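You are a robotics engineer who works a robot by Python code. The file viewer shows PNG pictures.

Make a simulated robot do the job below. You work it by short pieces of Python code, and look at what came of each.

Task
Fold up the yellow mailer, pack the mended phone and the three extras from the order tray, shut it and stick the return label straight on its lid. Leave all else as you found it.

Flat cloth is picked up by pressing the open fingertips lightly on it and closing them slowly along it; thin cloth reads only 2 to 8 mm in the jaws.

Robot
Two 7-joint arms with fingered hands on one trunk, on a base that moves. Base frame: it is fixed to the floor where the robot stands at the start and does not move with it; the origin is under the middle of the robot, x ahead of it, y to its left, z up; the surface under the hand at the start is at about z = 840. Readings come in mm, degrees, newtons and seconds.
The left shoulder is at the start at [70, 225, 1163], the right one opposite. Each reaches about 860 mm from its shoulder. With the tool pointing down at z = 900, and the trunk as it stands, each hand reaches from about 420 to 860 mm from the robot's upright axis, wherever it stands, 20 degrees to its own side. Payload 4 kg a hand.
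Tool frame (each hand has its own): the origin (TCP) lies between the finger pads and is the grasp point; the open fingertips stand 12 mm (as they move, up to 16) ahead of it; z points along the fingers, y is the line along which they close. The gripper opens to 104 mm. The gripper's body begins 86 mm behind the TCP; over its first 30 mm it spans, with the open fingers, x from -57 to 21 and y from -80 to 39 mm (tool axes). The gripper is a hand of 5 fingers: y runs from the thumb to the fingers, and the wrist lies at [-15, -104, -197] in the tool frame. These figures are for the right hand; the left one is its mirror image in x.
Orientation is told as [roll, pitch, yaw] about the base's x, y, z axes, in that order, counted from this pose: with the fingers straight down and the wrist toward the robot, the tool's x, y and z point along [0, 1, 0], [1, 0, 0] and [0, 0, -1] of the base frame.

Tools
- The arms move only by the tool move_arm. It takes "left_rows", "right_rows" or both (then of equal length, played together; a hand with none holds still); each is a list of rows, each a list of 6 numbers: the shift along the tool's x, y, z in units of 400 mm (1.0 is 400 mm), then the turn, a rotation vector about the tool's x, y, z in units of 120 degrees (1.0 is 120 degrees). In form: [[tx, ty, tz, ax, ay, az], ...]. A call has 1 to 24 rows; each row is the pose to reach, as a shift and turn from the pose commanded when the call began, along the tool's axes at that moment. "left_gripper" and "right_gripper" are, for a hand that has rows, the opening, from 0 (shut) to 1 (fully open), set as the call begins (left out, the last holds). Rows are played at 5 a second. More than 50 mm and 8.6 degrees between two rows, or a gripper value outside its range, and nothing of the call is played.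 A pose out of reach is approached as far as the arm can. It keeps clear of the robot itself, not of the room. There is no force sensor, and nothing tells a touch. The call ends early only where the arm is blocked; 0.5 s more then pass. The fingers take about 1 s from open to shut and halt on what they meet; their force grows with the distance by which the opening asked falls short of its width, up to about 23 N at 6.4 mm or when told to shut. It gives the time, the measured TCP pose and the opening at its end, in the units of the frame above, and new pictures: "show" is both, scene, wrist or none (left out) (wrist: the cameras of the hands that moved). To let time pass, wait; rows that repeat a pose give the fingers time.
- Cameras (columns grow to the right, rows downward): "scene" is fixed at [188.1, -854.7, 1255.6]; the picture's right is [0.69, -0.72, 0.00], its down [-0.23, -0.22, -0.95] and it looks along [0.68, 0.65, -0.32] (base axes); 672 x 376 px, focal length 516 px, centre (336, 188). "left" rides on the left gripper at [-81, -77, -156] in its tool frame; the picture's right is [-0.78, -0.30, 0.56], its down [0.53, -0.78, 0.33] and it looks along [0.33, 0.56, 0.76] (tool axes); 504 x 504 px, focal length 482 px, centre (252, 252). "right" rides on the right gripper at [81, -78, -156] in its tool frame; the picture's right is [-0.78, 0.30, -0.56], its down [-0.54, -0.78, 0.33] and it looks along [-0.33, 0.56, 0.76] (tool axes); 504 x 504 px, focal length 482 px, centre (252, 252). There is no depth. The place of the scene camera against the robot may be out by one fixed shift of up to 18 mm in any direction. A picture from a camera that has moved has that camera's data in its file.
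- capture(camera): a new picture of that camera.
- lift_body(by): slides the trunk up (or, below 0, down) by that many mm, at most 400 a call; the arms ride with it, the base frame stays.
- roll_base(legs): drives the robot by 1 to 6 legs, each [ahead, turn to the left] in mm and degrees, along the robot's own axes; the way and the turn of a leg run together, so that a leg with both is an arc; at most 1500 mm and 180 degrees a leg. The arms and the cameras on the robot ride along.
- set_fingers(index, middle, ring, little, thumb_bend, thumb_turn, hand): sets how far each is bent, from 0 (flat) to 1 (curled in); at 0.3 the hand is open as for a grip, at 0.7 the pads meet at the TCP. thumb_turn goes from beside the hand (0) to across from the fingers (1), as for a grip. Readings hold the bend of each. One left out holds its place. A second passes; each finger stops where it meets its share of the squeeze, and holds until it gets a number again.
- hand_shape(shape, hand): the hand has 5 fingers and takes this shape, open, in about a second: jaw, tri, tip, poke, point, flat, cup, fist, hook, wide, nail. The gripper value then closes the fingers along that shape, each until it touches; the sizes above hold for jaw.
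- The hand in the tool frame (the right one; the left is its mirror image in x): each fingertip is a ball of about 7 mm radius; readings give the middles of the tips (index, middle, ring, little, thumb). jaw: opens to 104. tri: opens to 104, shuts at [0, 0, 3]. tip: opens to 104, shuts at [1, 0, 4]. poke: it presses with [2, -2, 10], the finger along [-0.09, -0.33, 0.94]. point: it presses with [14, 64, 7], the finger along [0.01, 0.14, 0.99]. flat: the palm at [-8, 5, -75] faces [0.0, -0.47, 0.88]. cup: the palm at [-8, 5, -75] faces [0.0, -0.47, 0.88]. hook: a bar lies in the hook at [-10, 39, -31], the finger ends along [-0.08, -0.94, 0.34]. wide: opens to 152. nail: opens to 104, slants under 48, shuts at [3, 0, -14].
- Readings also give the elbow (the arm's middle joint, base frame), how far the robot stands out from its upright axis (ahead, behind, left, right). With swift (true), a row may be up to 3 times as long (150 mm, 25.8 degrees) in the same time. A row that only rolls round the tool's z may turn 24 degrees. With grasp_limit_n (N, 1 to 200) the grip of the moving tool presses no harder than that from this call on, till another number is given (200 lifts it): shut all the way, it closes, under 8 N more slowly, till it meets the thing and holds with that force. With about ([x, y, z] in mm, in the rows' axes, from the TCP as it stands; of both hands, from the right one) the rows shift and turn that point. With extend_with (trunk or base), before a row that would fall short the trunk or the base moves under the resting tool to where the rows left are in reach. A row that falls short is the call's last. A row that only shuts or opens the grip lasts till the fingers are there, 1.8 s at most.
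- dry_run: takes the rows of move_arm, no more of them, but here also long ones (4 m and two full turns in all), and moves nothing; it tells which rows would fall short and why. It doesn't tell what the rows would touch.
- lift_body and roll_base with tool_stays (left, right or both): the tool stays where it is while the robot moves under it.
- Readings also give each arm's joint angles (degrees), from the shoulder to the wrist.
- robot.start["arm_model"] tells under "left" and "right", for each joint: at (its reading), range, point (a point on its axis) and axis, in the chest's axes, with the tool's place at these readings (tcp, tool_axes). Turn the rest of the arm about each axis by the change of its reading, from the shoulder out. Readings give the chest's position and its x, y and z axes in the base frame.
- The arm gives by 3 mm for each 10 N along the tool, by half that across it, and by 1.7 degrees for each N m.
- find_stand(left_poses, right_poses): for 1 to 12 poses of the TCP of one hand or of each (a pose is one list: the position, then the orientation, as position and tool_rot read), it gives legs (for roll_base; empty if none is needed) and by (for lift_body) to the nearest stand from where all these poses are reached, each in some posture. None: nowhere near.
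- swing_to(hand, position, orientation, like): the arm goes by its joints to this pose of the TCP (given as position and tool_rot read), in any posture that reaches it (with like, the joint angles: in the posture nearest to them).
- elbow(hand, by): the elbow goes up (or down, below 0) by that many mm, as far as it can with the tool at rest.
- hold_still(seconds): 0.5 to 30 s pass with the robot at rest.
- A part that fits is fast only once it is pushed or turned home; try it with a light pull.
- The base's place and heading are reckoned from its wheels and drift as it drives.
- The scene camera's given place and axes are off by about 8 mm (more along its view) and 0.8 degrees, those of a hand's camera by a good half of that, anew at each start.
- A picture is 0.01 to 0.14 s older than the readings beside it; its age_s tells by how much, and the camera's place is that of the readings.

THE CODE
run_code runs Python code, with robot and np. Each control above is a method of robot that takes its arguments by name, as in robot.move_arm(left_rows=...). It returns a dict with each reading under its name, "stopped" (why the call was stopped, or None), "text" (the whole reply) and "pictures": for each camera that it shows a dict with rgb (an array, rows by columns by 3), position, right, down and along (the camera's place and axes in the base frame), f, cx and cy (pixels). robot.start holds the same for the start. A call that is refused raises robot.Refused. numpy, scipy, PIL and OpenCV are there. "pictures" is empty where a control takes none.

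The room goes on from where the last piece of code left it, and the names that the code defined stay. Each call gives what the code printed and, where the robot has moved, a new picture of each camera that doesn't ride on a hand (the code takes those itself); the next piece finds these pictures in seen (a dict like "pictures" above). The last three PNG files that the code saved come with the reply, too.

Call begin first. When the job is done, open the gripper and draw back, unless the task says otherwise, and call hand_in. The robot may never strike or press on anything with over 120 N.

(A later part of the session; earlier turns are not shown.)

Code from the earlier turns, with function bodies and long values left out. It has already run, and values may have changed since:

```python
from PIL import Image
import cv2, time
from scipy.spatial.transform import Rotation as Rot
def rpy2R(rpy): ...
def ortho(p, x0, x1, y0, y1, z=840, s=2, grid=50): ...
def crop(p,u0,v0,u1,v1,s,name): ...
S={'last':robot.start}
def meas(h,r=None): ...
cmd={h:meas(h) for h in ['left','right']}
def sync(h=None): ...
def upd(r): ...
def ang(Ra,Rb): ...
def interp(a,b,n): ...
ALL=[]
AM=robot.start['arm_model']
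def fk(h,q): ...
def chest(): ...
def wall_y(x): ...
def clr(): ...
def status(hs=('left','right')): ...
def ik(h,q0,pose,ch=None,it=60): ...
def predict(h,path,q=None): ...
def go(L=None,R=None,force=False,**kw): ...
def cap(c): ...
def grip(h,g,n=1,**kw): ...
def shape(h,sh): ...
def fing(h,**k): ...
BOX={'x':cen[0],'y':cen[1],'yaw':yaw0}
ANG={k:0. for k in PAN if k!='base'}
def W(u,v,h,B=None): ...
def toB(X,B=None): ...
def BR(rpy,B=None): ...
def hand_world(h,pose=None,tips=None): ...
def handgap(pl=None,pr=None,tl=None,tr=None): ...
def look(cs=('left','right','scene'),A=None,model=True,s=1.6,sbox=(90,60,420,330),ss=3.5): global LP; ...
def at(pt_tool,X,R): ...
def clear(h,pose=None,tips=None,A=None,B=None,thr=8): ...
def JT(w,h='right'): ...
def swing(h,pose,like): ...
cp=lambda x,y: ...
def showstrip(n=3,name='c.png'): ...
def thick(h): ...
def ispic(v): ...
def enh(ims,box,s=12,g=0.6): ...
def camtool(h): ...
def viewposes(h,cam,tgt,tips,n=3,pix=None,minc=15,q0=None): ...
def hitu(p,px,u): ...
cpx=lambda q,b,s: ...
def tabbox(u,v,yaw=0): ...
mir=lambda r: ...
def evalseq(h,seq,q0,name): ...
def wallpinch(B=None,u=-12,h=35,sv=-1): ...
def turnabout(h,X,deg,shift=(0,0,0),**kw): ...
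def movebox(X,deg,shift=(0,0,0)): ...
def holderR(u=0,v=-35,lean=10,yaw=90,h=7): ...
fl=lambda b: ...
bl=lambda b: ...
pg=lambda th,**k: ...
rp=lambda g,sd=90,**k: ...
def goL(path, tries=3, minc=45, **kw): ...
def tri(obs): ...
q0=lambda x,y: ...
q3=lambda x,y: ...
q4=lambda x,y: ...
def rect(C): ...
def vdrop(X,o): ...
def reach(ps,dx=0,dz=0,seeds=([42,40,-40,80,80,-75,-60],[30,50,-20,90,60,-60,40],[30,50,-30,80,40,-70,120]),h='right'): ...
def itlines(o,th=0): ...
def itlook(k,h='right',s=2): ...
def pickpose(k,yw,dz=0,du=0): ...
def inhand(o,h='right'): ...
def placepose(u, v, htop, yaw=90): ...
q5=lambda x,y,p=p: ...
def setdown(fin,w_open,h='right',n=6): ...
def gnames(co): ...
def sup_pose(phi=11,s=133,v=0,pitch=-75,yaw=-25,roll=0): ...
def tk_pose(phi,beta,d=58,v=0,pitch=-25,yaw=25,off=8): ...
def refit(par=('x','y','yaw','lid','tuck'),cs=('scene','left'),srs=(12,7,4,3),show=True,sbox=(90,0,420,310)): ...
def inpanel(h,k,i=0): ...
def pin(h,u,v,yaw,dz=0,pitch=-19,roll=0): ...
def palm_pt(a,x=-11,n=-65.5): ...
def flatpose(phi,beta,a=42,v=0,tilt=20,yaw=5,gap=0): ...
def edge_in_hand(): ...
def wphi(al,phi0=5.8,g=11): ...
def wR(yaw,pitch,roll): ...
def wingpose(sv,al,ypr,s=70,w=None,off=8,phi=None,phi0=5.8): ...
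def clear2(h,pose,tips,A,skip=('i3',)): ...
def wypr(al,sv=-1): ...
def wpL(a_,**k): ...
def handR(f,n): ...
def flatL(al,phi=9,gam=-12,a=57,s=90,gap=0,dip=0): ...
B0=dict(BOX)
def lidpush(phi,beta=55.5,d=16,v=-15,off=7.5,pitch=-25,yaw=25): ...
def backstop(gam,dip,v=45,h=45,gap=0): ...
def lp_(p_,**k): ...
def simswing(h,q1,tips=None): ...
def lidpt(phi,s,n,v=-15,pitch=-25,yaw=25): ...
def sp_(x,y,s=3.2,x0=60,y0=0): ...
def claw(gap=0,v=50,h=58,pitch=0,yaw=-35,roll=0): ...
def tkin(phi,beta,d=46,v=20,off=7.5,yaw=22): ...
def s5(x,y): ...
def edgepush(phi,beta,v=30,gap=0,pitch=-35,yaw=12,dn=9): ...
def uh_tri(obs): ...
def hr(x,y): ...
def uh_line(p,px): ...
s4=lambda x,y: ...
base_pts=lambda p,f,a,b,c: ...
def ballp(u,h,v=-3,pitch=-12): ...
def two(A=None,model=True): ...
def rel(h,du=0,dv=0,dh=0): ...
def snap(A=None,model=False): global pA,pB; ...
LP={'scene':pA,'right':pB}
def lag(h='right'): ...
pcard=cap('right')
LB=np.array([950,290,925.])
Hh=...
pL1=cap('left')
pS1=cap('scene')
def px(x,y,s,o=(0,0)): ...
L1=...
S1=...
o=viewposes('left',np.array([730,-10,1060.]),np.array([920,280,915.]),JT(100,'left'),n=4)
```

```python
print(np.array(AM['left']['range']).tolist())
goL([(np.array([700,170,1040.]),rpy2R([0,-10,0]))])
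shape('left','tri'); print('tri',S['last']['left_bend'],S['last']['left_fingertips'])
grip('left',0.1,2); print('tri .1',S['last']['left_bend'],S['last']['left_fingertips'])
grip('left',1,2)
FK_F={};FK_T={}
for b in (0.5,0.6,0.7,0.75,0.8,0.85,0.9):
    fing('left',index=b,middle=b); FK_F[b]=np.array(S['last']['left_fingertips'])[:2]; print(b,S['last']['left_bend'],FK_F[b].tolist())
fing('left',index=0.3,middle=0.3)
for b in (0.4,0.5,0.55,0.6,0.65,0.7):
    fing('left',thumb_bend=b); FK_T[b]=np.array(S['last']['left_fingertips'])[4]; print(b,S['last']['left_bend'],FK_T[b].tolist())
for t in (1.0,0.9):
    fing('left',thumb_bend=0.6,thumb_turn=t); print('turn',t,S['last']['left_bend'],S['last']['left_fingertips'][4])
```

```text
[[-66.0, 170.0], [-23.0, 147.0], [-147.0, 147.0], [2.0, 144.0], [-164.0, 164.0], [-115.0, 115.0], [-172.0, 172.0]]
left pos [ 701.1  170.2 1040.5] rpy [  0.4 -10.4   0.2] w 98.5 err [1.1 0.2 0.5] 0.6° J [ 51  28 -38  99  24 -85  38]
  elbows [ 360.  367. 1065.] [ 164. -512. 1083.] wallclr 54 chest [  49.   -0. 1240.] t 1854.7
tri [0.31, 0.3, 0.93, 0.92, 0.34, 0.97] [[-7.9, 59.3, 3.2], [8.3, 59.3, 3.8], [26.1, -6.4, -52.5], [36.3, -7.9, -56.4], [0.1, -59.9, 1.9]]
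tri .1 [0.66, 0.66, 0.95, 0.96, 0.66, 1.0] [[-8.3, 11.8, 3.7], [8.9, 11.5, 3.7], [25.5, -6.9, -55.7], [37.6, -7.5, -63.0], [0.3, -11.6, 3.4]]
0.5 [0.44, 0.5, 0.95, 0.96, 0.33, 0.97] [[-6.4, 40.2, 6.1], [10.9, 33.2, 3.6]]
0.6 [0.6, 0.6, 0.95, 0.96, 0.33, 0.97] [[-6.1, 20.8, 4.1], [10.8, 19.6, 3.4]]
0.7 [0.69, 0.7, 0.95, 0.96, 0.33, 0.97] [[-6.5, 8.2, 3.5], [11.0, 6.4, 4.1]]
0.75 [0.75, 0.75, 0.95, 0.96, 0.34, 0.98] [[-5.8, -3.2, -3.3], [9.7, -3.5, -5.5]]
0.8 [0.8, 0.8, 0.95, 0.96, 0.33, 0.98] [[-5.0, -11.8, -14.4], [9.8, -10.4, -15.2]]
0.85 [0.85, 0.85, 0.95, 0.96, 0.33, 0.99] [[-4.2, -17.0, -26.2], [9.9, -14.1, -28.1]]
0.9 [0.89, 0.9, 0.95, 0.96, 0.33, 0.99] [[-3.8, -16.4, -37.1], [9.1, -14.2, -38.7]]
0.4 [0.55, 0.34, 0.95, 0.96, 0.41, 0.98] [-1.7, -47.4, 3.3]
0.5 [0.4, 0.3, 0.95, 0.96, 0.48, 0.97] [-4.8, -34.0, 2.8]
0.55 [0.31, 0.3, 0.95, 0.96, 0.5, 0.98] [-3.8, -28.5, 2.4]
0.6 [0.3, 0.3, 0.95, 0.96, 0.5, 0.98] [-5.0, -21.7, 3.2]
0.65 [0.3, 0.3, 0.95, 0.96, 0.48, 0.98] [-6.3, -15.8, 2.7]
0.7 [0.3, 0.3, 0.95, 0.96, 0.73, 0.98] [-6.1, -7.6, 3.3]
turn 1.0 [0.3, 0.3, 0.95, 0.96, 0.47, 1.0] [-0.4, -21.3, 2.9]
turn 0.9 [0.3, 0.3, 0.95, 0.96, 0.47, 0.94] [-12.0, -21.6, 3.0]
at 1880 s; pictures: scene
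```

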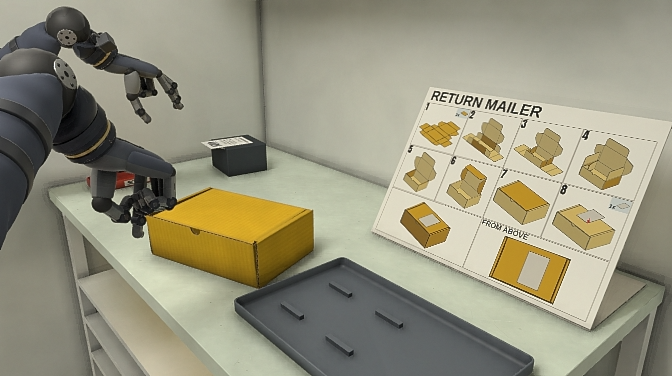

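```python
def Rz(a): return Rot.from_euler('z',a,degrees=True).as_matrix()
def Ry(a): return Rot.from_euler('y',a,degrees=True).as_matrix()
def Rx(a): return Rot.from_euler('x',a,degrees=True).as_matrix()
RA0=np.array([[0,-1,0],[0,0,-1],[1,0,0.]]).T
def RA(yaw,tilt=0,roll=0): return Rz(yaw)@Ry(tilt)@Rx(roll)@RA0
rg=np.array(AM['left']['range']); rng=np.random.default_rng(0)
def scan(h,pose,ch=None,n=60):
    out=[]
    for i in range(n):
        q0=rng.uniform(rg[:,0],rg[:,1]); q0[:4]=np.array([50,20,-30,90])+rng.normal(0,20,4); q0=np.clip(q0,rg[:,0],rg[:,1])
        q,e,el,wr=ik(h,q0,pose,ch)
        c,Rc=ch or chest()
        if e<1 and ang(Rc@fk(h,q)[1],pose[1])<1: out.append((q,el,wall_y(el[0])-el[1]-75))
    return out
c,Rc=chest()
pick=(np.array([890,275,917.]),RA(-14)); place=(W(-47,-20,77+35),RA(14,17))
for dx,dz in [(0,0),(0,-80),(60,-40)]:
    ch=(c+[dx,0,dz],Rc); print('---',dx,dz)
    for nm,P in (('pick',pick),('place',place)):
        o=[x for x in scan('left',P,ch) if x[2]>20]; o.sort(key=lambda x:x[1][2])
        print(nm,len(o))
        for x in o[:7]: print('  ',x[0].round(),x[1].round(),round(x[2]))
print(S['last']['left_joint angles'])
```

```text
--- 0 0
pick 51
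   [ 51.   8.  -0.  36.  31. -40. 147.] [ 388.  272. 1052.] 147
   [ 51.   9.  -1.  36.  32. -40. 147.] [ 388.  273. 1052.] 146
   [  52.    2.   19.   36. -161.   43.  -42.] [ 393.  243. 1055.] 175
   [  52.   11.  -10.   36. -143.   38.  -29.] [ 387.  285. 1055.] 133
   [ 52.  12. -10.  36.  38. -38. 151.] [ 387.  286. 1055.] 132
   [ 52.  12. -11.  36.  39. -38. 152.] [ 387.  288. 1055.] 131
   [ 53.   1.  23.  36.  16. -43. 136.] [ 394.  238. 1056.] 180
place 0
--- 0 -80
pick 55
   [  52.    7.    6.   50. -158.   54.  -28.] [391. 263. 975.] 155
   [  52.    5.   10.   50. -161.   54.  -30.] [393. 254. 975.] 165
   [  53.    4.   12.   50. -163.   55.  -31.] [394. 248. 976.] 170
   [ 52.  10.  -3.  50.  27. -52. 157.] [389. 282. 976.] 137
   [  53.    3.   14.   50. -164.   55.  -32.] [394. 245. 976.] 173
   [  52.   11.   -5.   50. -151.   52.  -22.] [388. 286. 977.] 133
   [  52.   12.   -5.   50. -151.   51.  -22.] [388. 287. 977.] 131
place 33
   [ 82. -23. -90.  60.  47. -94. -84.] [ 413.   76. 1121.] 340
   [ 82. -23. -90.  60.  47. -94. -84.] [ 413.   76. 1121.] 340
   [ 82. -23. -90.  60.  47. -94. -84.] [ 413.   76. 1121.] 340
   [ 82. -23. -90.  60.  47. -94. -84.] [ 413.   76. 1121.] 340
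   [ 82. -23. -90.  60.  47. -94. -84.] [ 413.   76. 1121.] 340
   [ 82. -23. -90.  60.  47. -94. -84.] [ 413.   76. 1121.] 340
   [ 82. -23. -90.  60.  47. -94. -84.] [ 413.   76. 1121.] 340
--- 60 -40
pick 28
   [ 38.   4.  11.  69.  20. -59. 151.] [398. 248. 953.] 170
   [ 38.   2.  14.  69.  18. -59. 149.] [400. 238. 954.] 179
   [ 39.  -1.  19.  69.  15. -60. 145.] [403. 223. 957.] 195
   [  37.   14.   -5.   69. -151.   54.  -17.] [391. 303. 958.] 116
   [ 38.  16.  -8.  69.  30. -53. 165.] [390. 310. 960.] 109
   [ 42.  -7.  29.  69.  10. -62. 137.] [412. 192. 967.] 224
   [ 38.  20. -14.  69.  34. -51. 170.] [390. 331. 968.] 88
place 37
   [  62.  -23.  -79.   71.   22. -106.  -86.] [ 444.   76. 1067.] 337
   [  62.  -23.  -79.   71.   22. -106.  -86.] [ 444.   76. 1067.] 337
   [  62.  -23.  -79.   71.   22. -106.  -86.] [ 444.   76. 1067.] 337
   [  62.  -23.  -79.   71.   22. -106.  -86.] [ 444.   76. 1067.] 337
   [  62.  -23.  -79.   71.   22. -106.  -86.] [ 444.   76. 1067.] 337
   [  62.  -23.  -79.   71.   22. -106.  -86.] [ 444.   76. 1067.] 337
   [  62.  -23.  -79.   71.   22. -106.  -86.] [ 444.   76. 1067.] 337
[51.1, 28.0, -38.1, 99.1, 23.9, -85.0, 38.1]
at 1880 s; pictures: none, as the robot has not moved
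```

```python
p0=next(p for p in ALL if p['rgb'].shape[0]==376)
im=ortho(p0,450,1150,-450,450,z=843,s=1.3)
im2=ortho(pS1,450,1150,-450,450,z=843,s=1.3)
for u,v in [(-76.5,-117.5),(-76.5,117.5),(76.5,117.5),(76.5,-117.5)]:
    X=W(u,v,0); cv2.circle(im,(int((450-X[1])*1.3),int((1150-X[0])*1.3)),4,(255,0,0),-1)
Image.fromarray(im).save('s.png')
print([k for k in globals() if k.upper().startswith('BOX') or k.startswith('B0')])
```

```text
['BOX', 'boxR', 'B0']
at 1880 s; pictures: s.png
```

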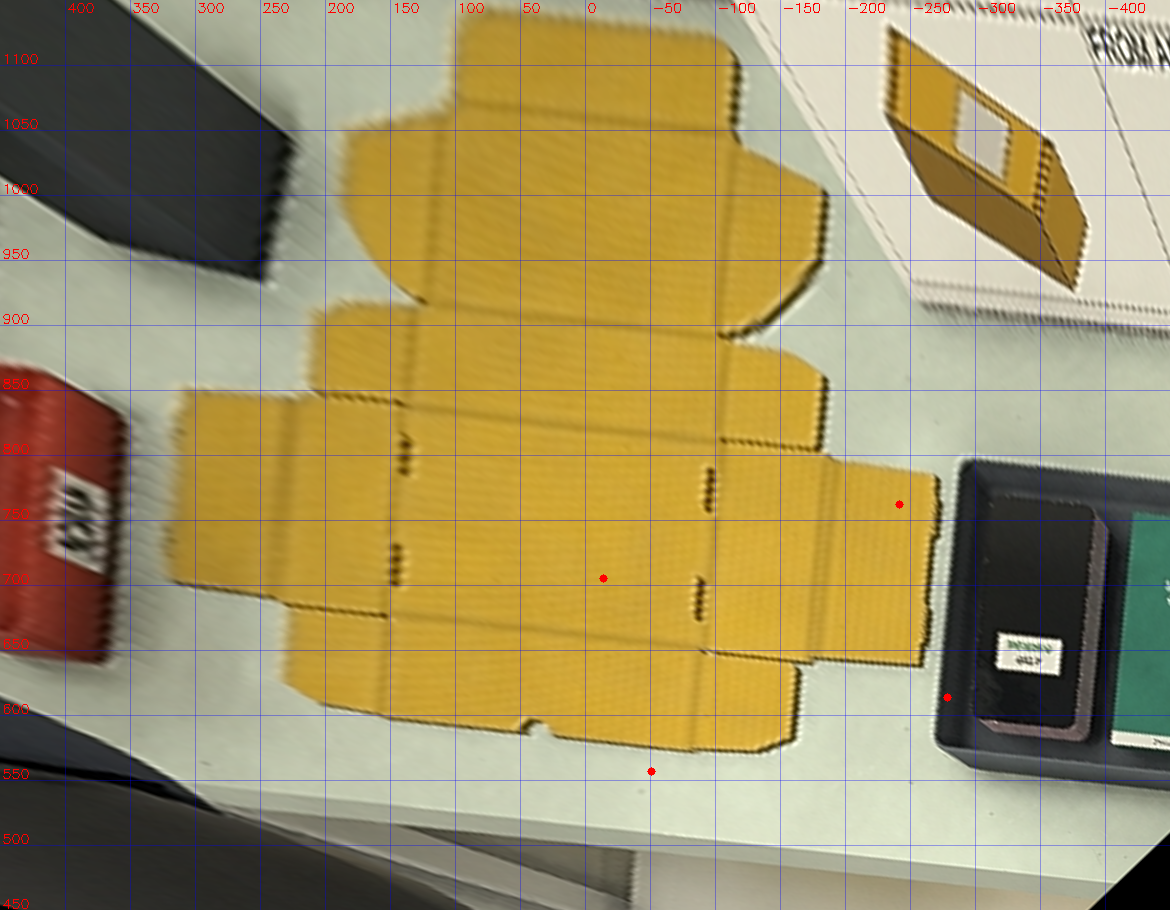

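```python
print(B0)
shape('left','tri')
goL([(np.array([660,230,1080.]),rpy2R([0,-5,-5]))])
go(R=(np.array([520,-330,1040.]),rpy2R([0,0,14])),quiet=True)
shape('right','jaw'); grip('right',1,1,grasp_limit_n=200)
refit(['x','y','yaw'],cs=('scene','right'),show=False)
TR_=np.array(S['last']['right_fingertips']); print(TR_)
def pushpose(B,gap=0,h=50,dy=-3,roll=0):
    return at(np.array([0,0,3.]),W(0,-120-10-gap,h,B),BR([roll,0,dy],B))
for roll in (0,-8,8):
  for dy in (-6,-3,0,3):
    P=pushpose(BOX,0,50,dy,roll); C,r,nm=hand_world('right',P,TR_); b=toB(C)
    d=np.hypot(np.maximum(-120-b[:,1],0),np.maximum(b[:,2]-78,0))-r
    f=b[:,0]>0
    print(roll,dy,'front',nm[np.where(~f)[0][d[~f].argmin()]],d[~f].min().round(1),'rear',nm[np.where(f)[0][d[f].argmin()]],d[f].min().round(1),'low',(b[:,2]-r).min().round())
```

```text
{'x': np.float64(634.1511071503363), 'y': np.float64(-152.91285929584515), 'yaw': np.float64(7.920250027997207)}
left pos [ 661.9  231.8 1081.2] rpy [ 0.1 -5.3 -5. ] w 98.0 err [1.9 1.8 1.2] 0.3° J [  44   20  -11  105   24 -102   12]
  elbows [ 355.  335. 1033.] [ 162. -513. 1082.] wallclr 87 chest [ 5.000e+01 -1.000e+00  1.242e+03] t 1884.5
fit {'x': 659.4, 'y': -148.9, 'yaw': 14.1} n [367, 137] med 0.55
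[[  6.5  54.6   3.9]
 [-11.6  59.2   4. ]
 [-26.7  59.    1.3]
 [-42.5  56.7 -18.5]
 [  1.2 -60.5   1.2]]
0 -6 front t2 -8.2 rear i2 0.9 low 42.0
0 -3 front t2 -4.5 rear i2 -2.1 low 42.0
0 0 front t2 -0.9 rear i2 -5.1 low 42.0
0 3 front t2 2.7 rear i2 -8.1 low 42.0
-8 -6 front t2 -9.5 rear i2 -2.9 low 41.0
-8 -3 front t2 -8.2 rear i2 -6.0 low 41.0
-8 0 front t2 -4.6 rear i2 -8.5 low 41.0
-8 3 front t2 -0.9 rear i2 -8.5 low 41.0
8 -6 front t2 -4.5 rear i3 2.2 low 40.0
8 -3 front t3 -1.1 rear i3 -0.7 low 40.0
8 0 front t3 2.1 rear i3 -3.6 low 40.0
8 3 front t3 5.2 rear i3 -6.4 low 40.0
at 1887 s; pictures: scene
```

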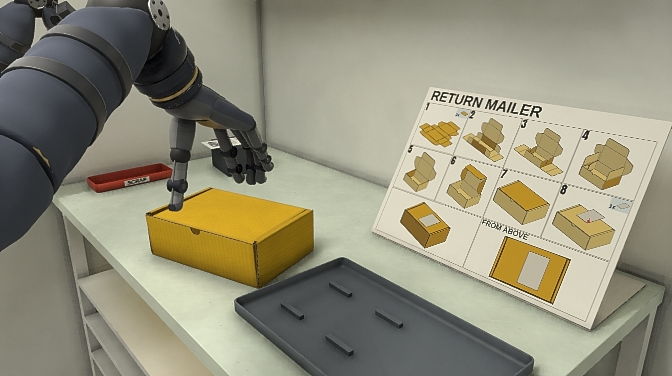

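```python
PK_=dict(dy=-3,roll=8)
Bs=[dict(BOX)]
for i in range(10):
    b=dict(Bs[-1]); dth=-1.95; ym=np.radians(b['yaw']+dth/2); ds=9.0
    b['x']+=-np.sin(ym)*ds; b['y']+=np.cos(ym)*ds; b['yaw']+=dth; Bs.append(b)
for i in range(5):
    b=dict(Bs[-1]); ym=np.radians(b['yaw']); b['x']+=-np.sin(ym)*10; b['y']+=np.cos(ym)*10; Bs.append(b)
print(Bs[-1])
path=[pushpose(b,1,50,**PK_) for b in Bs]
o=predict('right',[pushpose(BOX,18,130,**PK_)]+path); print([ (x[0].round(),round(x[1],1)) for x in o[::5]])
print('handgap',handgap(None,path[-1],None,TR_))
go(R=[pushpose(BOX,18,140,**PK_)],quiet=True)
go(R=[pushpose(BOX,16,50,**PK_)],step=18,quiet=True)
go(R=path[:6],step=8,quiet=True); print(lag())
BOX.update(Bs[5])
look(cs=('scene','right'),sbox=(90,100,400,330),ss=4)
```

```text
{'x': np.float64(657.2437887430124), 'y': np.float64(-9.807563944791227), 'yaw': np.float64(-5.390048103630383)}
[(array([ 45.,  39., -27.,  83.,  53., -74.,   9.]), np.float64(0.0)), (array([ 34.,  35., -30.,  91.,  38., -68.,  25.]), np.float64(0.0)), (array([ 31.,  30., -32.,  99.,  24., -76.,  42.]), np.float64(0.0)), (array([ 33.,  24., -35.,  99.,  18., -80.,  48.]), np.float64(0.0))]
handgap (241, 'cam', 'cam')
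[ 0.4 -1.8 -0.1]
at 1897 s; pictures: scene, s.png, h.png
```

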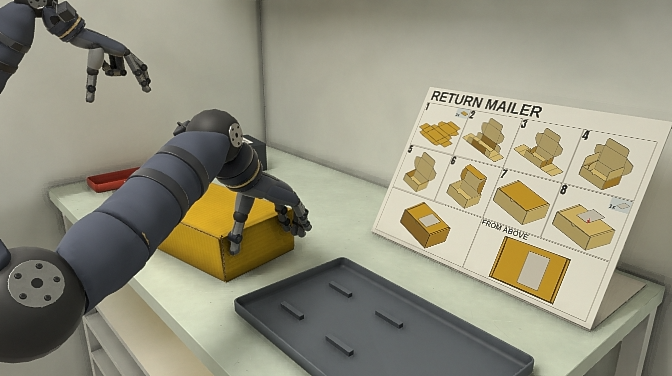

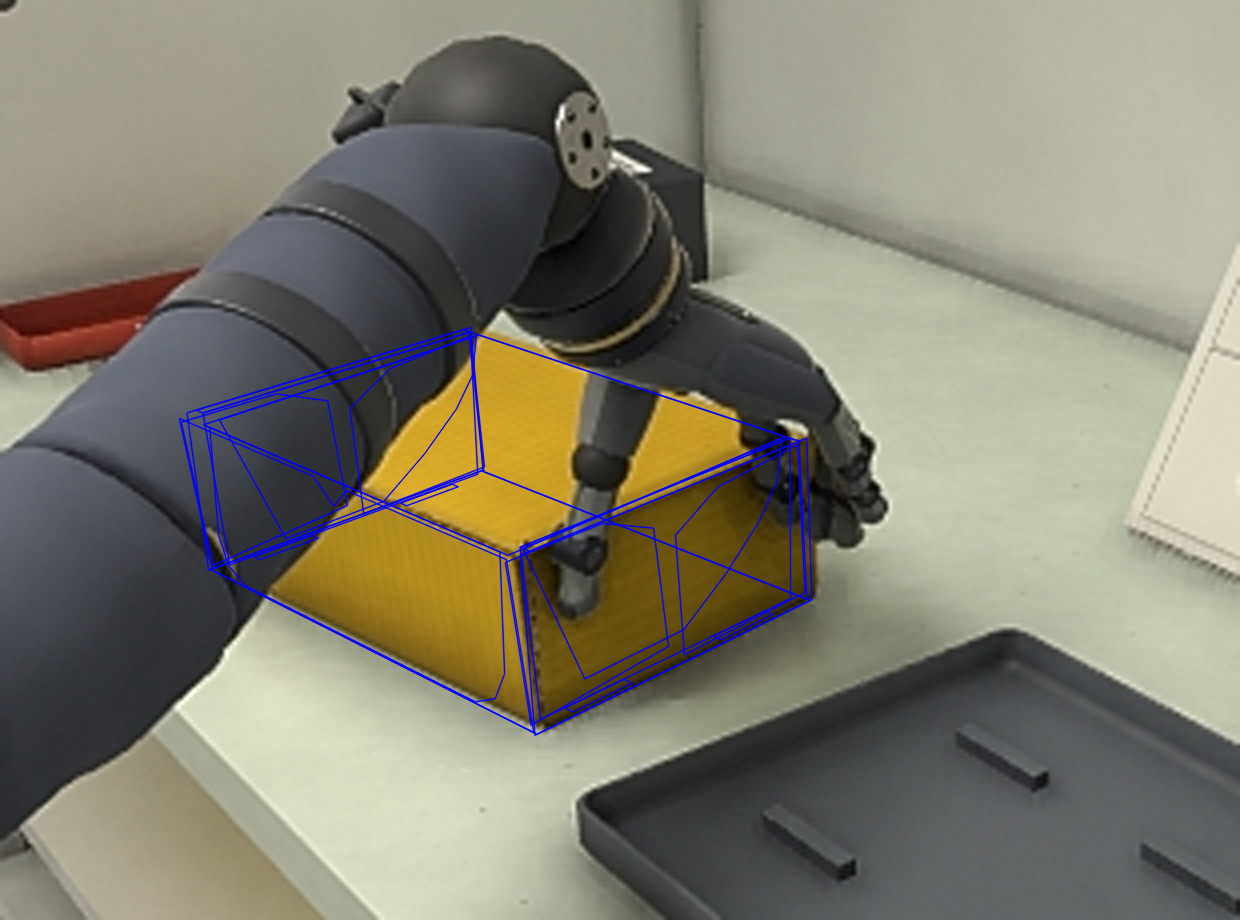

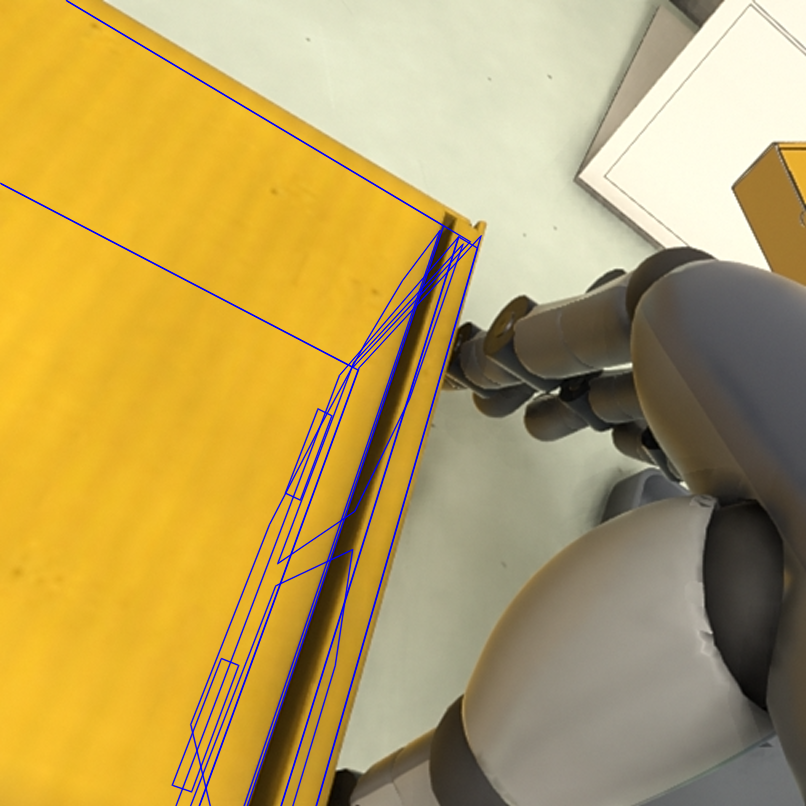

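```python
go(R=path[6:],step=8,quiet=True); print(lag())
BOX.update(Bs[-1]); BOX['x']+=7
go(R=[pushpose(Bs[-1],20,50,**PK_)],step=10,quiet=True)
go(R=[pushpose(Bs[-1],25,150,**PK_),(np.array([560,-170,1080.]),rpy2R([0,0,0]))],quiet=True)
refit(['x','y','yaw'],cs=('scene','right'),show=False)
look(cs=('scene','right','left'),sbox=(90,100,400,330),ss=4)
```

```text
[-0.2 -1.  -1.7]
fit {'x': 669.9, 'y': -12.6, 'yaw': -7.8} n [334, 108] med 0.50
at 1909 s; pictures: scene, s.png, h.png
```

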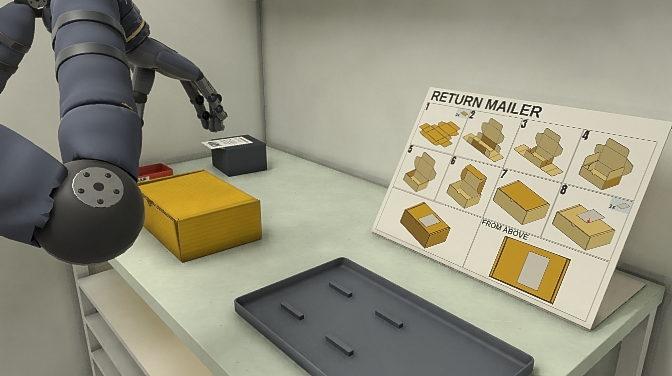

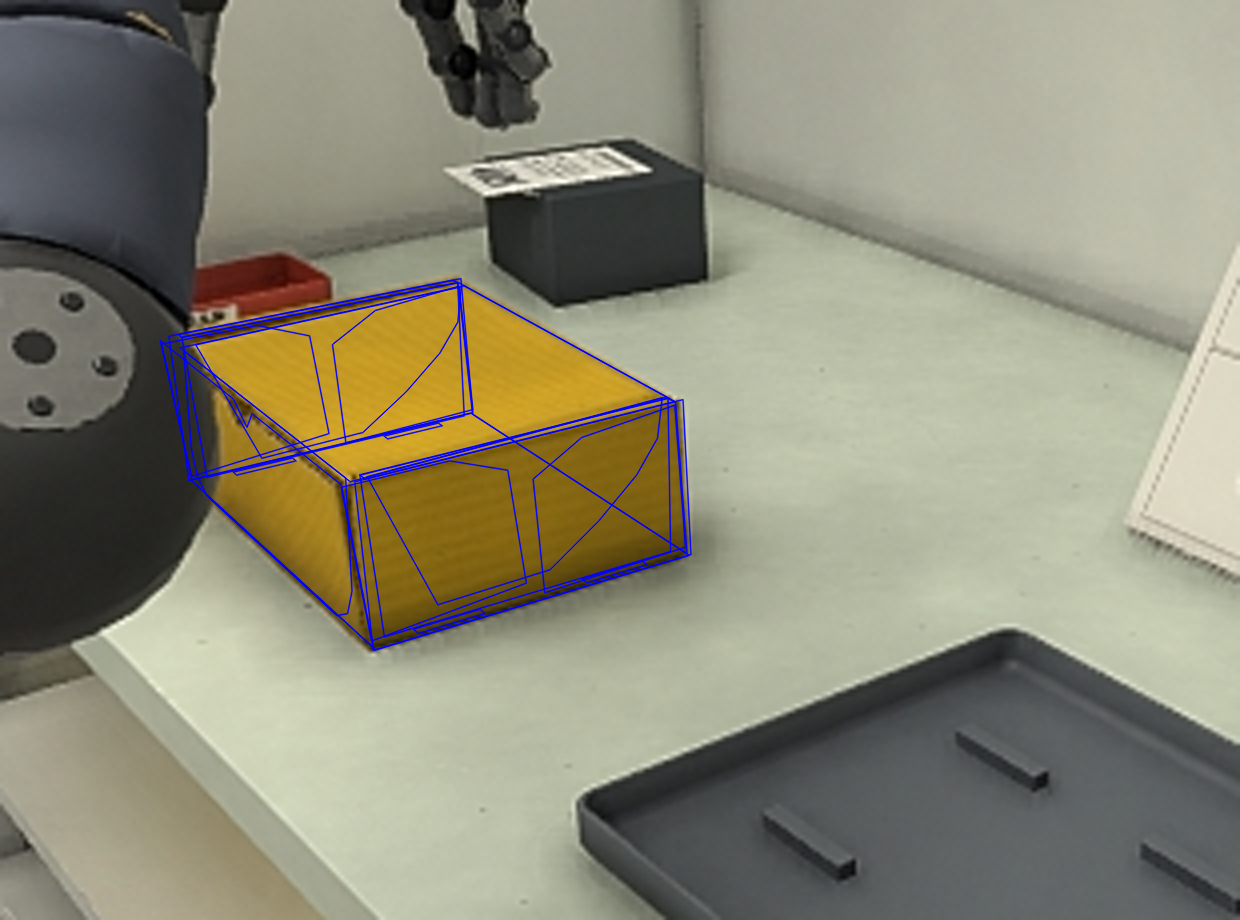

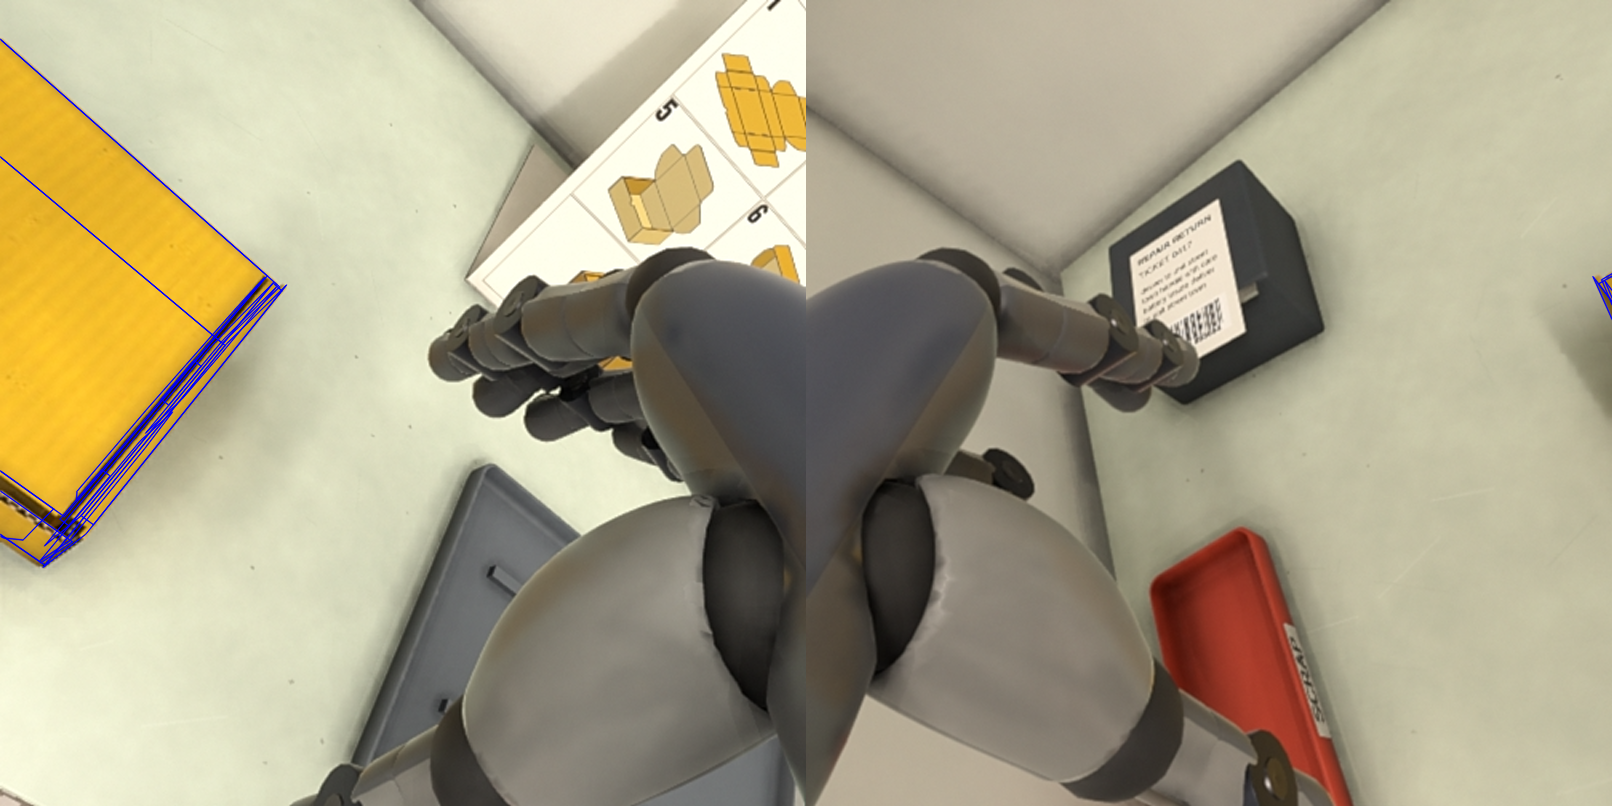

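```python
pL2=LP['left']
TRI=lambda w: np.array([[-8.2,7+w/2,3.7],[8.7,7+w/2,3.7],[25.5,-6.9,-55.7],[37.6,-7.5,-63],[0.2,-7-w/2,3.2]])
LY=-14.0
NC=np.array([883.2,277.3,917.])          # middle of the label's near edge
def pickp(d,dz=0,dv=0,yaw=LY): return at(np.array([0,0,3.5]),NC+Rz(LY)@np.array([d,dv,dz]),RA(yaw))
place=at(np.array([0,0,3.5]),W(-45,-20,77+35),RA(BOX['yaw'],17))
c,Rc=chest()
for dx,dz in [(0,0),(50,0),(50,-40)]:
    ch=(c+[dx,0,dz],Rc); print('---',dx,dz)
    for q0 in ([51,8,0,36,31,-40,147],[52,2,19,36,-161,43,-42]):
        q=np.array(q0,float); way=[pickp(12),pickp(-60,40),pickp(-120,90),(place[0]+[0,0,60],place[1]),place]; 
        q,e,el,wr=ik('left',q,way[0],ch); print(q.round(),round(e,1),el.round())
        for a,b in zip(way[:-1],way[1:]):
            for P in interp(a,b,10): q,e,el,wr=ik('left',q,P,ch)
            print('   ',q.round(),round(e,1),round(ang(Rc@fk('left',q)[1],b[1]),1),el.round(),round(wall_y(el[0])-el[1]-75))
for w in (0,30):
    C,r,nm=hand_world('left',pickp(12),TRI(w)); print(w,'lowest',nm[(C[:,2]-r).argmin()],(C[:,2]-r).min().round(),'wall',nm[(wall_y(C[:,0])-C[:,1]-r).argmin()],(wall_y(C[:,0])-C[:,1]-r).min().round())
```

```text
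--- 0 0
[ 52.   8.   0.  34.  32. -39. 146.] 0.0 [ 390.  270. 1058.]
    [ 36.  12.   2.  70.  28. -57. 157.] 0.0 0.0 [326. 292. 993.] 133
    [ 29.  15.   5.  90.  29. -69. 162.] 0.1 0.0 [291. 311. 973.] 117
    [ 17. -23. -17. 112. -18. -96. 172.] 40.5 10.5 [227.  88. 960.] 346
    [ 11. -23. -16. 108. -17. -86. 172.] 35.5 9.9 [194.  89. 949.] 348
[  53.    3.   19.   34. -161.   41.  -43.] 0.0 [ 395.  245. 1060.]
    [  38.    0.   20.   70. -163.   62.  -37.] 0.0 0.0 [339. 231. 994.] 193
    [  32.    0.   21.   90. -162.   76.  -33.] 0.1 0.0 [312. 231. 973.] 195
    [  48.    6.  -57.  104. -164.  102.   54.] 0.0 0.0 [ 372.  240. 1029.] 180
    [  47.   10.  -64.  101. -164.   93.   60.] 0.1 0.0 [ 364.  261. 1022.] 160
--- 50 0
[ 39.  10.   1.  59.  28. -48. 154.] 0.0 [ 388.  278. 1000.]
    [ 27.  13.   3.  84.  28. -61. 160.] 0.1 0.0 [333. 298. 964.] 126
    [ 21.  16.   7. 102.  30. -73. 165.] 0.1 0.0 [302. 317. 954.] 110
    [  9. -23. -23. 121. -22. -99. 172.] 41.0 10.4 [235.  87. 948.] 346
    [  2. -23. -21. 117. -21. -87. 172.] 35.4 9.8 [196.  88. 941.] 349
[  40.   -0.   19.   59. -162.   52.  -39.] 0.0 [ 397.  227. 1002.]
    [  30.   -1.   20.   84. -162.   68.  -36.] 0.1 0.0 [350. 222. 965.] 201
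    [  25.   -1.   22.  102. -160.   81.  -33.] 0.1 0.0 [328. 225. 952.] 199
    [  47.    8.  -61.  113. -164.  107.   60.] 0.0 0.0 [ 416.  249. 1023.] 167
    [  47.   12.  -70.  110. -164.   98.   67.] 0.1 0.0 [ 412.  274. 1022.] 143
--- 50 -40
[ 40.  10.   0.  64.  26. -54. 157.] 0.0 [392. 281. 964.]
    [ 30.  14.   3.  88.  27. -67. 163.] 0.1 0.0 [345. 302. 933.] 121
    [ 25.  17.   7. 104.  30. -79. 167.] 0.1 0.0 [321. 321. 925.] 104
    [  15.  -23.  -24.  123.  -22. -107.  172.] 45.5 10.9 [266.  87. 917.] 344
    [  6. -23. -22. 120. -21. -95. 172.] 38.9 10.2 [220.  87. 905.] 348
[  41.   -0.   18.   64. -164.   58.  -35.] 0.1 [402. 227. 966.]
    [  32.   -1.   19.   88. -163.   73.  -32.] 0.1 0.0 [362. 226. 933.] 195
    [  29.    0.   21.  104. -161.   87.  -30.] 0.1 0.0 [347. 232. 923.] 190
    [  48.    4.  -56.  115. -164.  114.   56.] 0.0 0.0 [423. 228. 990.] 187
    [  46.    9.  -64.  113. -164.  104.   62.] 0.1 0.0 [413. 257. 981.] 159
0 lowest m1 869.0 wall cam 44.0
30 lowest m1 859.0 wall cam 44.0
at 1909 s; pictures: none, as the robot has not moved
```

```python
ANG.update(lid=89.5,tuck=86)
def placeA(tau,g=12,dh=0,du=0,dv=0,dyaw=0):
    R=RA(BOX['yaw']+dyaw,tau); far=W(57+du,-20+dv,77.3+dh); return at(np.array([0,0,3.5+114-g]),far,R)
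for g in (8,12):
  for tau in (14,16,18,20,22,24):
    print(g,tau,clear('left',placeA(tau,g),TRI(0),thr=15))
TB=np.array([[-5.8,-3.2,-3.3],[9.7,-3.5,-5.5],[25.5,-6.9,-55.7],[37.6,-7.5,-63],[0.2,-15.6,3]])
def placeB(tau,g=12,th=30):
    R=rpy2R([0,-(90-th-tau),BOX['yaw']]); t=np.array([0,np.sin(np.radians(th)),np.cos(np.radians(th))]); return at(np.array([0,-9.5,-0.7])+t*(114-g),W(57,-20,77.3),R)
for tau in (8,10,12,14,16): print('B',tau,clear('left',placeB(tau),TB,thr=15))
```

```text
8 14 {'front': ('m2', -9.2), 'lid': ('m2', -3.9), 'tuck': ('m2', -2.9)}
8 16 {'front': ('m2', -4.4), 'lid': ('m2', 0.3), 'tuck': ('m2', 0.3)}
8 18 {'front': ('m2', 0.5), 'lid': ('m2', 4.3), 'tuck': ('m2', 4.3)}
8 20 {'front': ('m2', 5.3), 'lid': ('m2', 8.7), 'tuck': ('m2', 8.7)}
8 22 {'front': ('m2', 10.2), 'lid': ('m2', 13.2), 'tuck': ('m2', 13.2)}
8 24 {}
12 14 {'front': ('m2', -6.0), 'lid': ('m2', -6.5), 'tuck': ('m2', -6.5)}
12 16 {'front': ('m1', -4.0), 'lid': ('m2', -2.6), 'tuck': ('m2', -2.6)}
12 18 {'front': ('m1', -1.0), 'lid': ('m2', 1.9), 'tuck': ('m2', 1.9)}
12 20 {'front': ('m1', 3.3), 'lid': ('m2', 6.5), 'tuck': ('m2', 6.5)}
12 22 {'front': ('m1', 7.8), 'lid': ('m2', 11.1), 'tuck': ('m2', 11.1)}
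12 24 {'front': ('m1', 12.6)}
B 8 {'front': ('t2', 0.8), 'lid': ('t2', -0.6), 'tuck': ('t2', 0.8)}
B 10 {'front': ('t2', 5.7), 'lid': ('t2', 3.8), 'tuck': ('t2', 5.0)}
B 12 {'front': ('t2', 10.3), 'lid': ('t2', 8.2), 'tuck': ('t2', 9.3)}
B 14 {'front': ('t2', 14.2), 'lid': ('t3', 12.3), 'tuck': ('t2', 13.7)}
B 16 {}
at 1909 s; pictures: none, as the robot has not moved
```

```python
def simsw(h,q1,tips):
    q0_=np.array(S['last'][h+'_joint angles'],float); c,Rc=chest(); wl=999; zs=[]; xs=[]
    for t in np.linspace(0,1,21):
        p,R,pts,axs=fk(h,q0_*(1-t)+np.array(q1)*t); ps=(c+Rc@p,Rc@R); C,r,nm=hand_world(h,ps,tips)
        wl=min(wl,(wall_y(C[:,0])-C[:,1]-r).min()); zs+= [(C[:,2]-r).min(),(C[:,2]+r).max()]; xs.append((C[:,0]+r).max())
    print('hand-wall',round(wl),'z',round(min(zs)),round(max(zs)),'xmax',round(max(xs)))
go(R=(np.array([480,-270,1000.]),rpy2R([0,0,10])),quiet=True)
grip('left',0.25,1); print(S['last']['left_fingertips'],S['last']['left_gripper_width'])
goL([(np.array([660,140,1080.]),rpy2R([0,-5,-5]))])
PU=(np.array([750,170,1060.]),RA(-14,10))
for seed in ([45,15,-30,90,-145,75,-10],[55,20,-50,90,-135,75,10]):
    q1,e,el,wr=ik('left',seed,PU); print(q1.round(),round(e,1),el.round(),wr.round()); simswing('left',q1,TRI(26)); simsw('left',q1,TRI(26))
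```

```text
[[-9.3, 19.6, 4.1], [8.8, 20.0, 4.4], [25.5, -7.4, -54.2], [35.5, -8.7, -62.1], [0.2, -20.6, 3.2]] 25.2
left pos [ 660.5  141.4 1079.7] rpy [ 0.1 -5.3 -5. ] w 26.4 err [ 0.5  1.4 -0.3] 0.3° J [  48   13  -22  104   18 -103   22]
  elbows [ 370.  292. 1036.] [ 186. -526. 1127.] wallclr 128 chest [  50.    0. 1242.] t 1916.0
[  43.   18.  -23.   96. -155.   86.   13.] 0.0 [ 349.  316. 1021.] [ 576.  198. 1197.]
swing {'hand': 283, 'wall': 106} range [ 660.   41. 1060.] [ 770.  220. 1377.]
hand-wall 165 z 1011 1406 xmax 792
[  52.   31.  -42.   96. -143.   77.   27.] 0.1 [ 358.  383. 1074.] [ 575.  198. 1197.]
swing {'hand': 283, 'wall': 39} range [ 660.   20. 1060.] [ 770.  205. 1367.]
hand-wall 165 z 1011 1399 xmax 793
at 1916 s; pictures: scene
```

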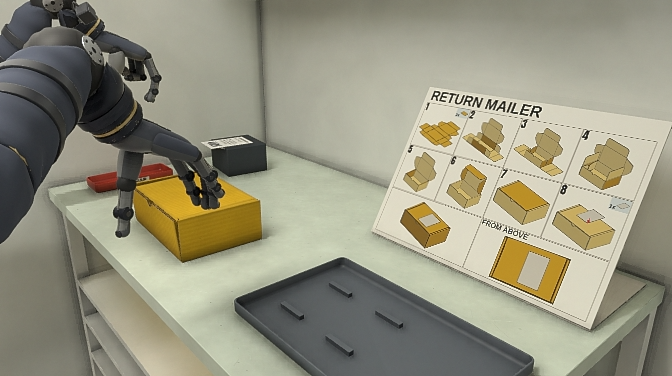

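```python
P1=(np.array([780,150,1060.]),rpy2R([0,-55,-15]))
goL([P1])
PU=(np.array([770,170,1010.]),RA(-14,0))
q0=np.array(S['last']['left_joint angles'])
for seed in (list(q0[:4])+[-150,60,-10],[45,20,-35,85,-140,60,0]):
    q1,e,el,wr=ik('left',seed,PU); print(q1.round(),round(e,1),el.round(),wr.round()); simswing('left',q1,TRI(26)); simsw('left',q1,TRI(26))
```

```text
left pos [ 781.8  151.1 1059.5] rpy [  0.2 -55.1 -15. ] w 26.4 err [ 1.8  1.1 -0.5] 0.2° J [ 30  17 -19  91  12 -23  13]
  elbows [293. 315. 978.] [ 186. -526. 1127.] wallclr 113 chest [  50.    0. 1242.] t 1920.1
[  32.   12.  -16.   92. -163.   67.    5.] 0.0 [309. 288. 978.] [ 575.  203. 1115.]
swing {'hand': 319, 'wall': 111, 'lid': 60.6, 'sideL': 54.6, 'spL': 54.6, 'inL': 58.0, 'wingL': 60.7, 'back': 64.3, 'feL': 75.1, 'beL': 61.1} range [ 747.   71. 1010.] [ 788.  170. 1180.]
hand-wall 161 z 953 1221 xmax 807
[  37.   23.  -31.   92. -157.   62.   19.] 0.0 [ 321.  346. 1008.] [ 575.  203. 1115.]
swing {'hand': 305, 'wall': 79, 'back': 61.3, 'lid': 52.0, 'feL': 68.3, 'beL': 55.1, 'sideL': 48.4, 'spL': 48.4, 'inL': 49.4, 'wingL': 52.2} range [ 741.   61. 1010.] [ 788.  170. 1169.]
hand-wall 161 z 953 1215 xmax 807
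at 1920 s; pictures: scene
```

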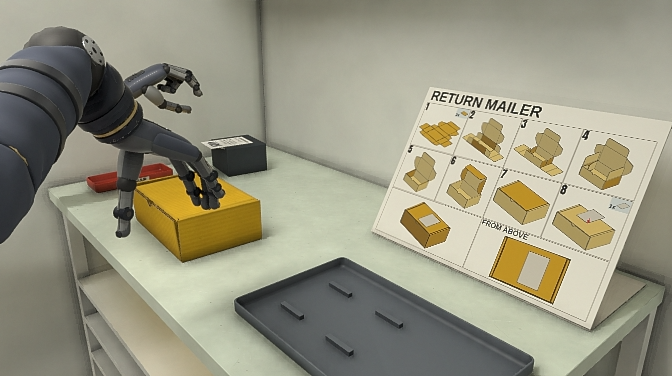

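```python
PU=(np.array([770,170,1040.]),RA(-14,0))
q1,e,el,wr=ik('left',[40,23,-35,92,-152,62,19],PU); print(q1.round(),el.round()); simswing('left',q1,TRI(26))
swing('left',PU,q1)
look(cs=('scene','left'),model=False,sbox=(60,20,340,280),ss=4,s=2)
```

```text
[  41.   26.  -33.   94. -154.   65.   21.] [ 333.  357. 1026.]
swing {'hand': 299, 'wall': 66, 'lid': 76.3, 'sideL': 73.1, 'spL': 73.1, 'inL': 74.0, 'wingL': 76.4, 'back': 83.5, 'beL': 80.0} range [ 734.   52. 1040.] [ 787.  170. 1186.]
code288:3: UserWarning: Gimbal lock detected. Setting third angle to zero since it is not possible to uniquely determine all angles.
  swing('left',PU,q1)
stopped None
left pos [ 769.3  169.3 1041.1] rpy [  23.8   89.8 -170.6] w 26.4 err [0. 0. 0.] 0.0° J [  48   33  -46   94 -150   61   31]
  elbows [ 342.  394. 1064.] [ 186. -528. 1127.] wallclr 29 chest [  49.    0. 1242.] t 1926.2
at 1927 s; pictures: scene, s.png, h.png
```

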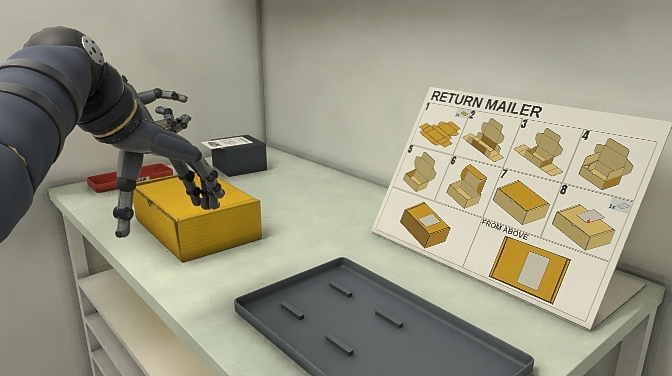

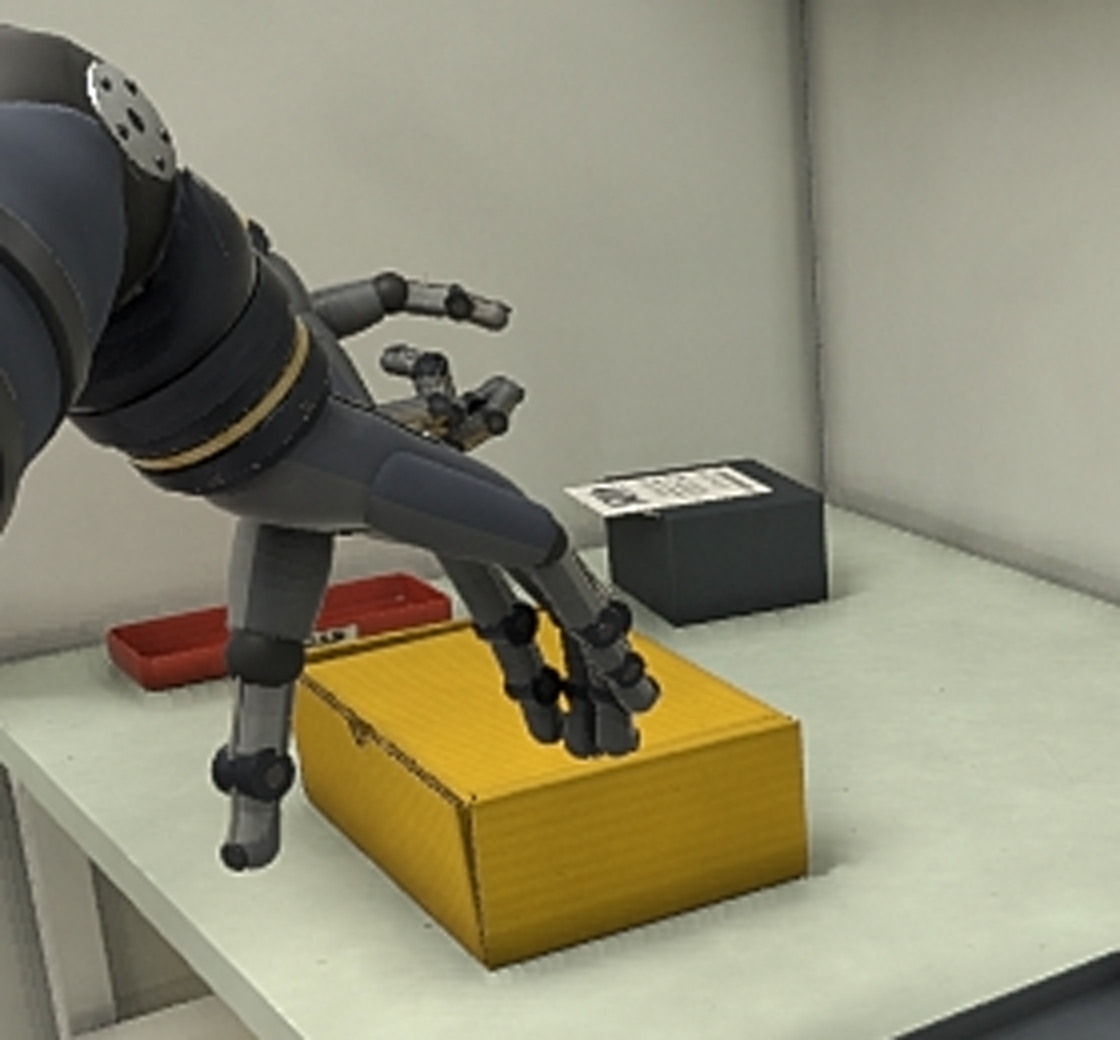

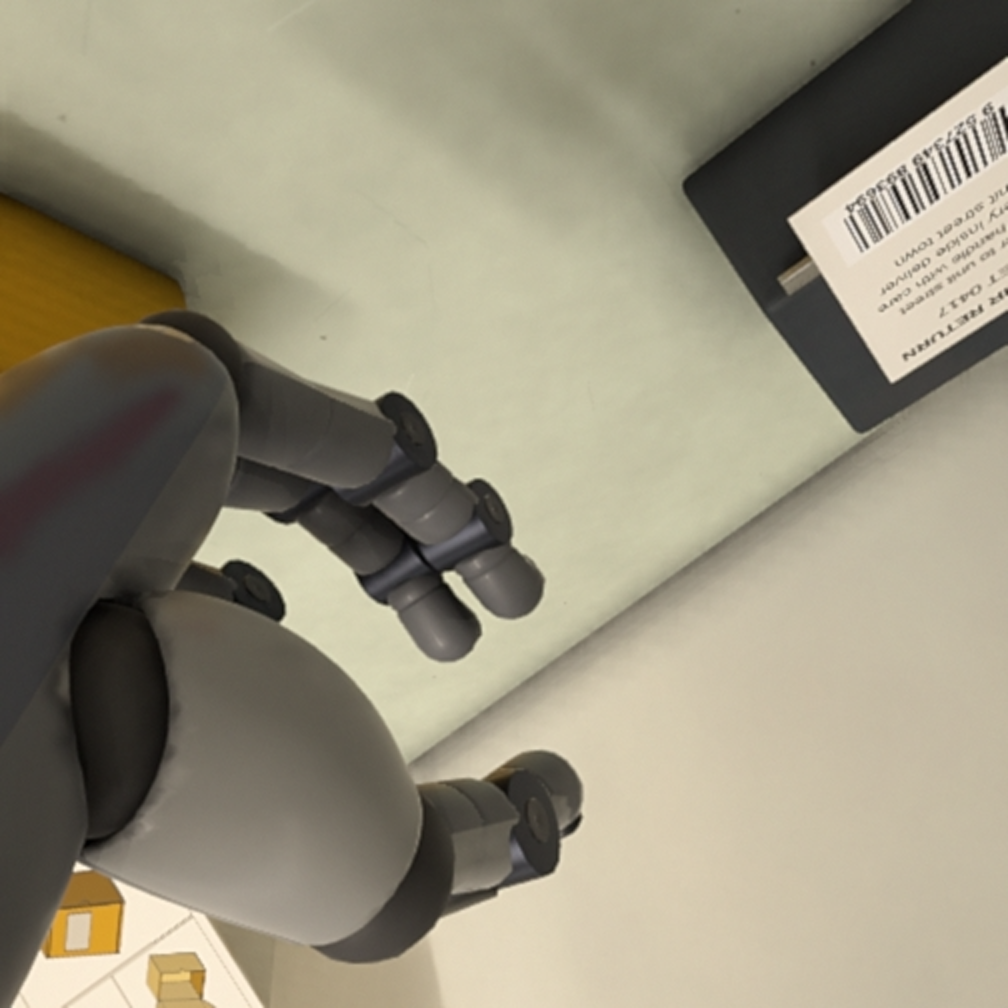

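```python
pL3=LP['left']; sync('left'); cmd['left']=PU if np.linalg.norm(PU[0]-meas('left')[0])<3 and ang(PU[1],meas('left')[1])<1 else cmd['left']
c_=cmd['left']; upd(robot.elbow(hand='left',by=-35)); cmd['left']=c_; status(['left'])
go(R=(np.array([400,-290,930.]),rpy2R([0,0,10])),quiet=True)
def goS(P,leg=30,minc=40,**kw):
    # short legs, checking the real elbow after each one
    n=max(1,int(np.ceil(max(np.linalg.norm(P[0]-cmd['left'][0])/leg,ang(P[1],cmd['left'][1])/7))))
    for q in interp(cmd['left'],P,n):
        go(L=q,quiet=True,**kw)
        if clr()<minc:
            c_=cmd['left']; upd(robot.elbow(hand='left',by=-25)); cmd['left']=c_; print('elbow down',round(clr()))
    status(['left'])
goS((np.array([835,195,1000.]),RA(-14)))
pL4=cap('left')
goS(pickp(-45,50))
pL5=cap('left')
Image.fromarray(np.hstack([cv2.resize(p['rgb'],None,fx=1.95,fy=1.95,interpolation=cv2.INTER_CUBIC) for p in (pL4,pL5)])).save('h.png')
```

```text
left pos [ 769.1  169.8 1040.9] rpy [-66.7  89.7  99.4] w 26.4 err [-0.9 -0.2  0.9] 0.3° J [  41   26  -33   94 -154   65   21]
  elbows [ 331.  356. 1029.] [ 186. -528. 1127.] wallclr 68 chest [  49.    0. 1242.] t 1930.0
left pos [834.8 194.4 999.7] rpy [-97.6  89.9  68.4] w 26.4 err [-0.2 -0.6 -0.3] 0.1° J [  46   22  -34   73 -150   52   12]
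  elbows [ 354.  341. 1041.] [ 135. -555. 1245.] wallclr 81 chest [  49.    0. 1242.] t 1933.9
left pos [834.4 289.3 966.5] rpy [-76.8  89.9  89.4] w 26.4 err [-1.7  0.3 -0.5] 0.2° J [  44   30  -32   67 -136   44   -1]
  elbows [ 335.  381. 1046.] [ 135. -555. 1245.] wallclr 43 chest [  49.    0. 1242.] t 1937.3
at 1937 s; pictures: scene, h.png
```

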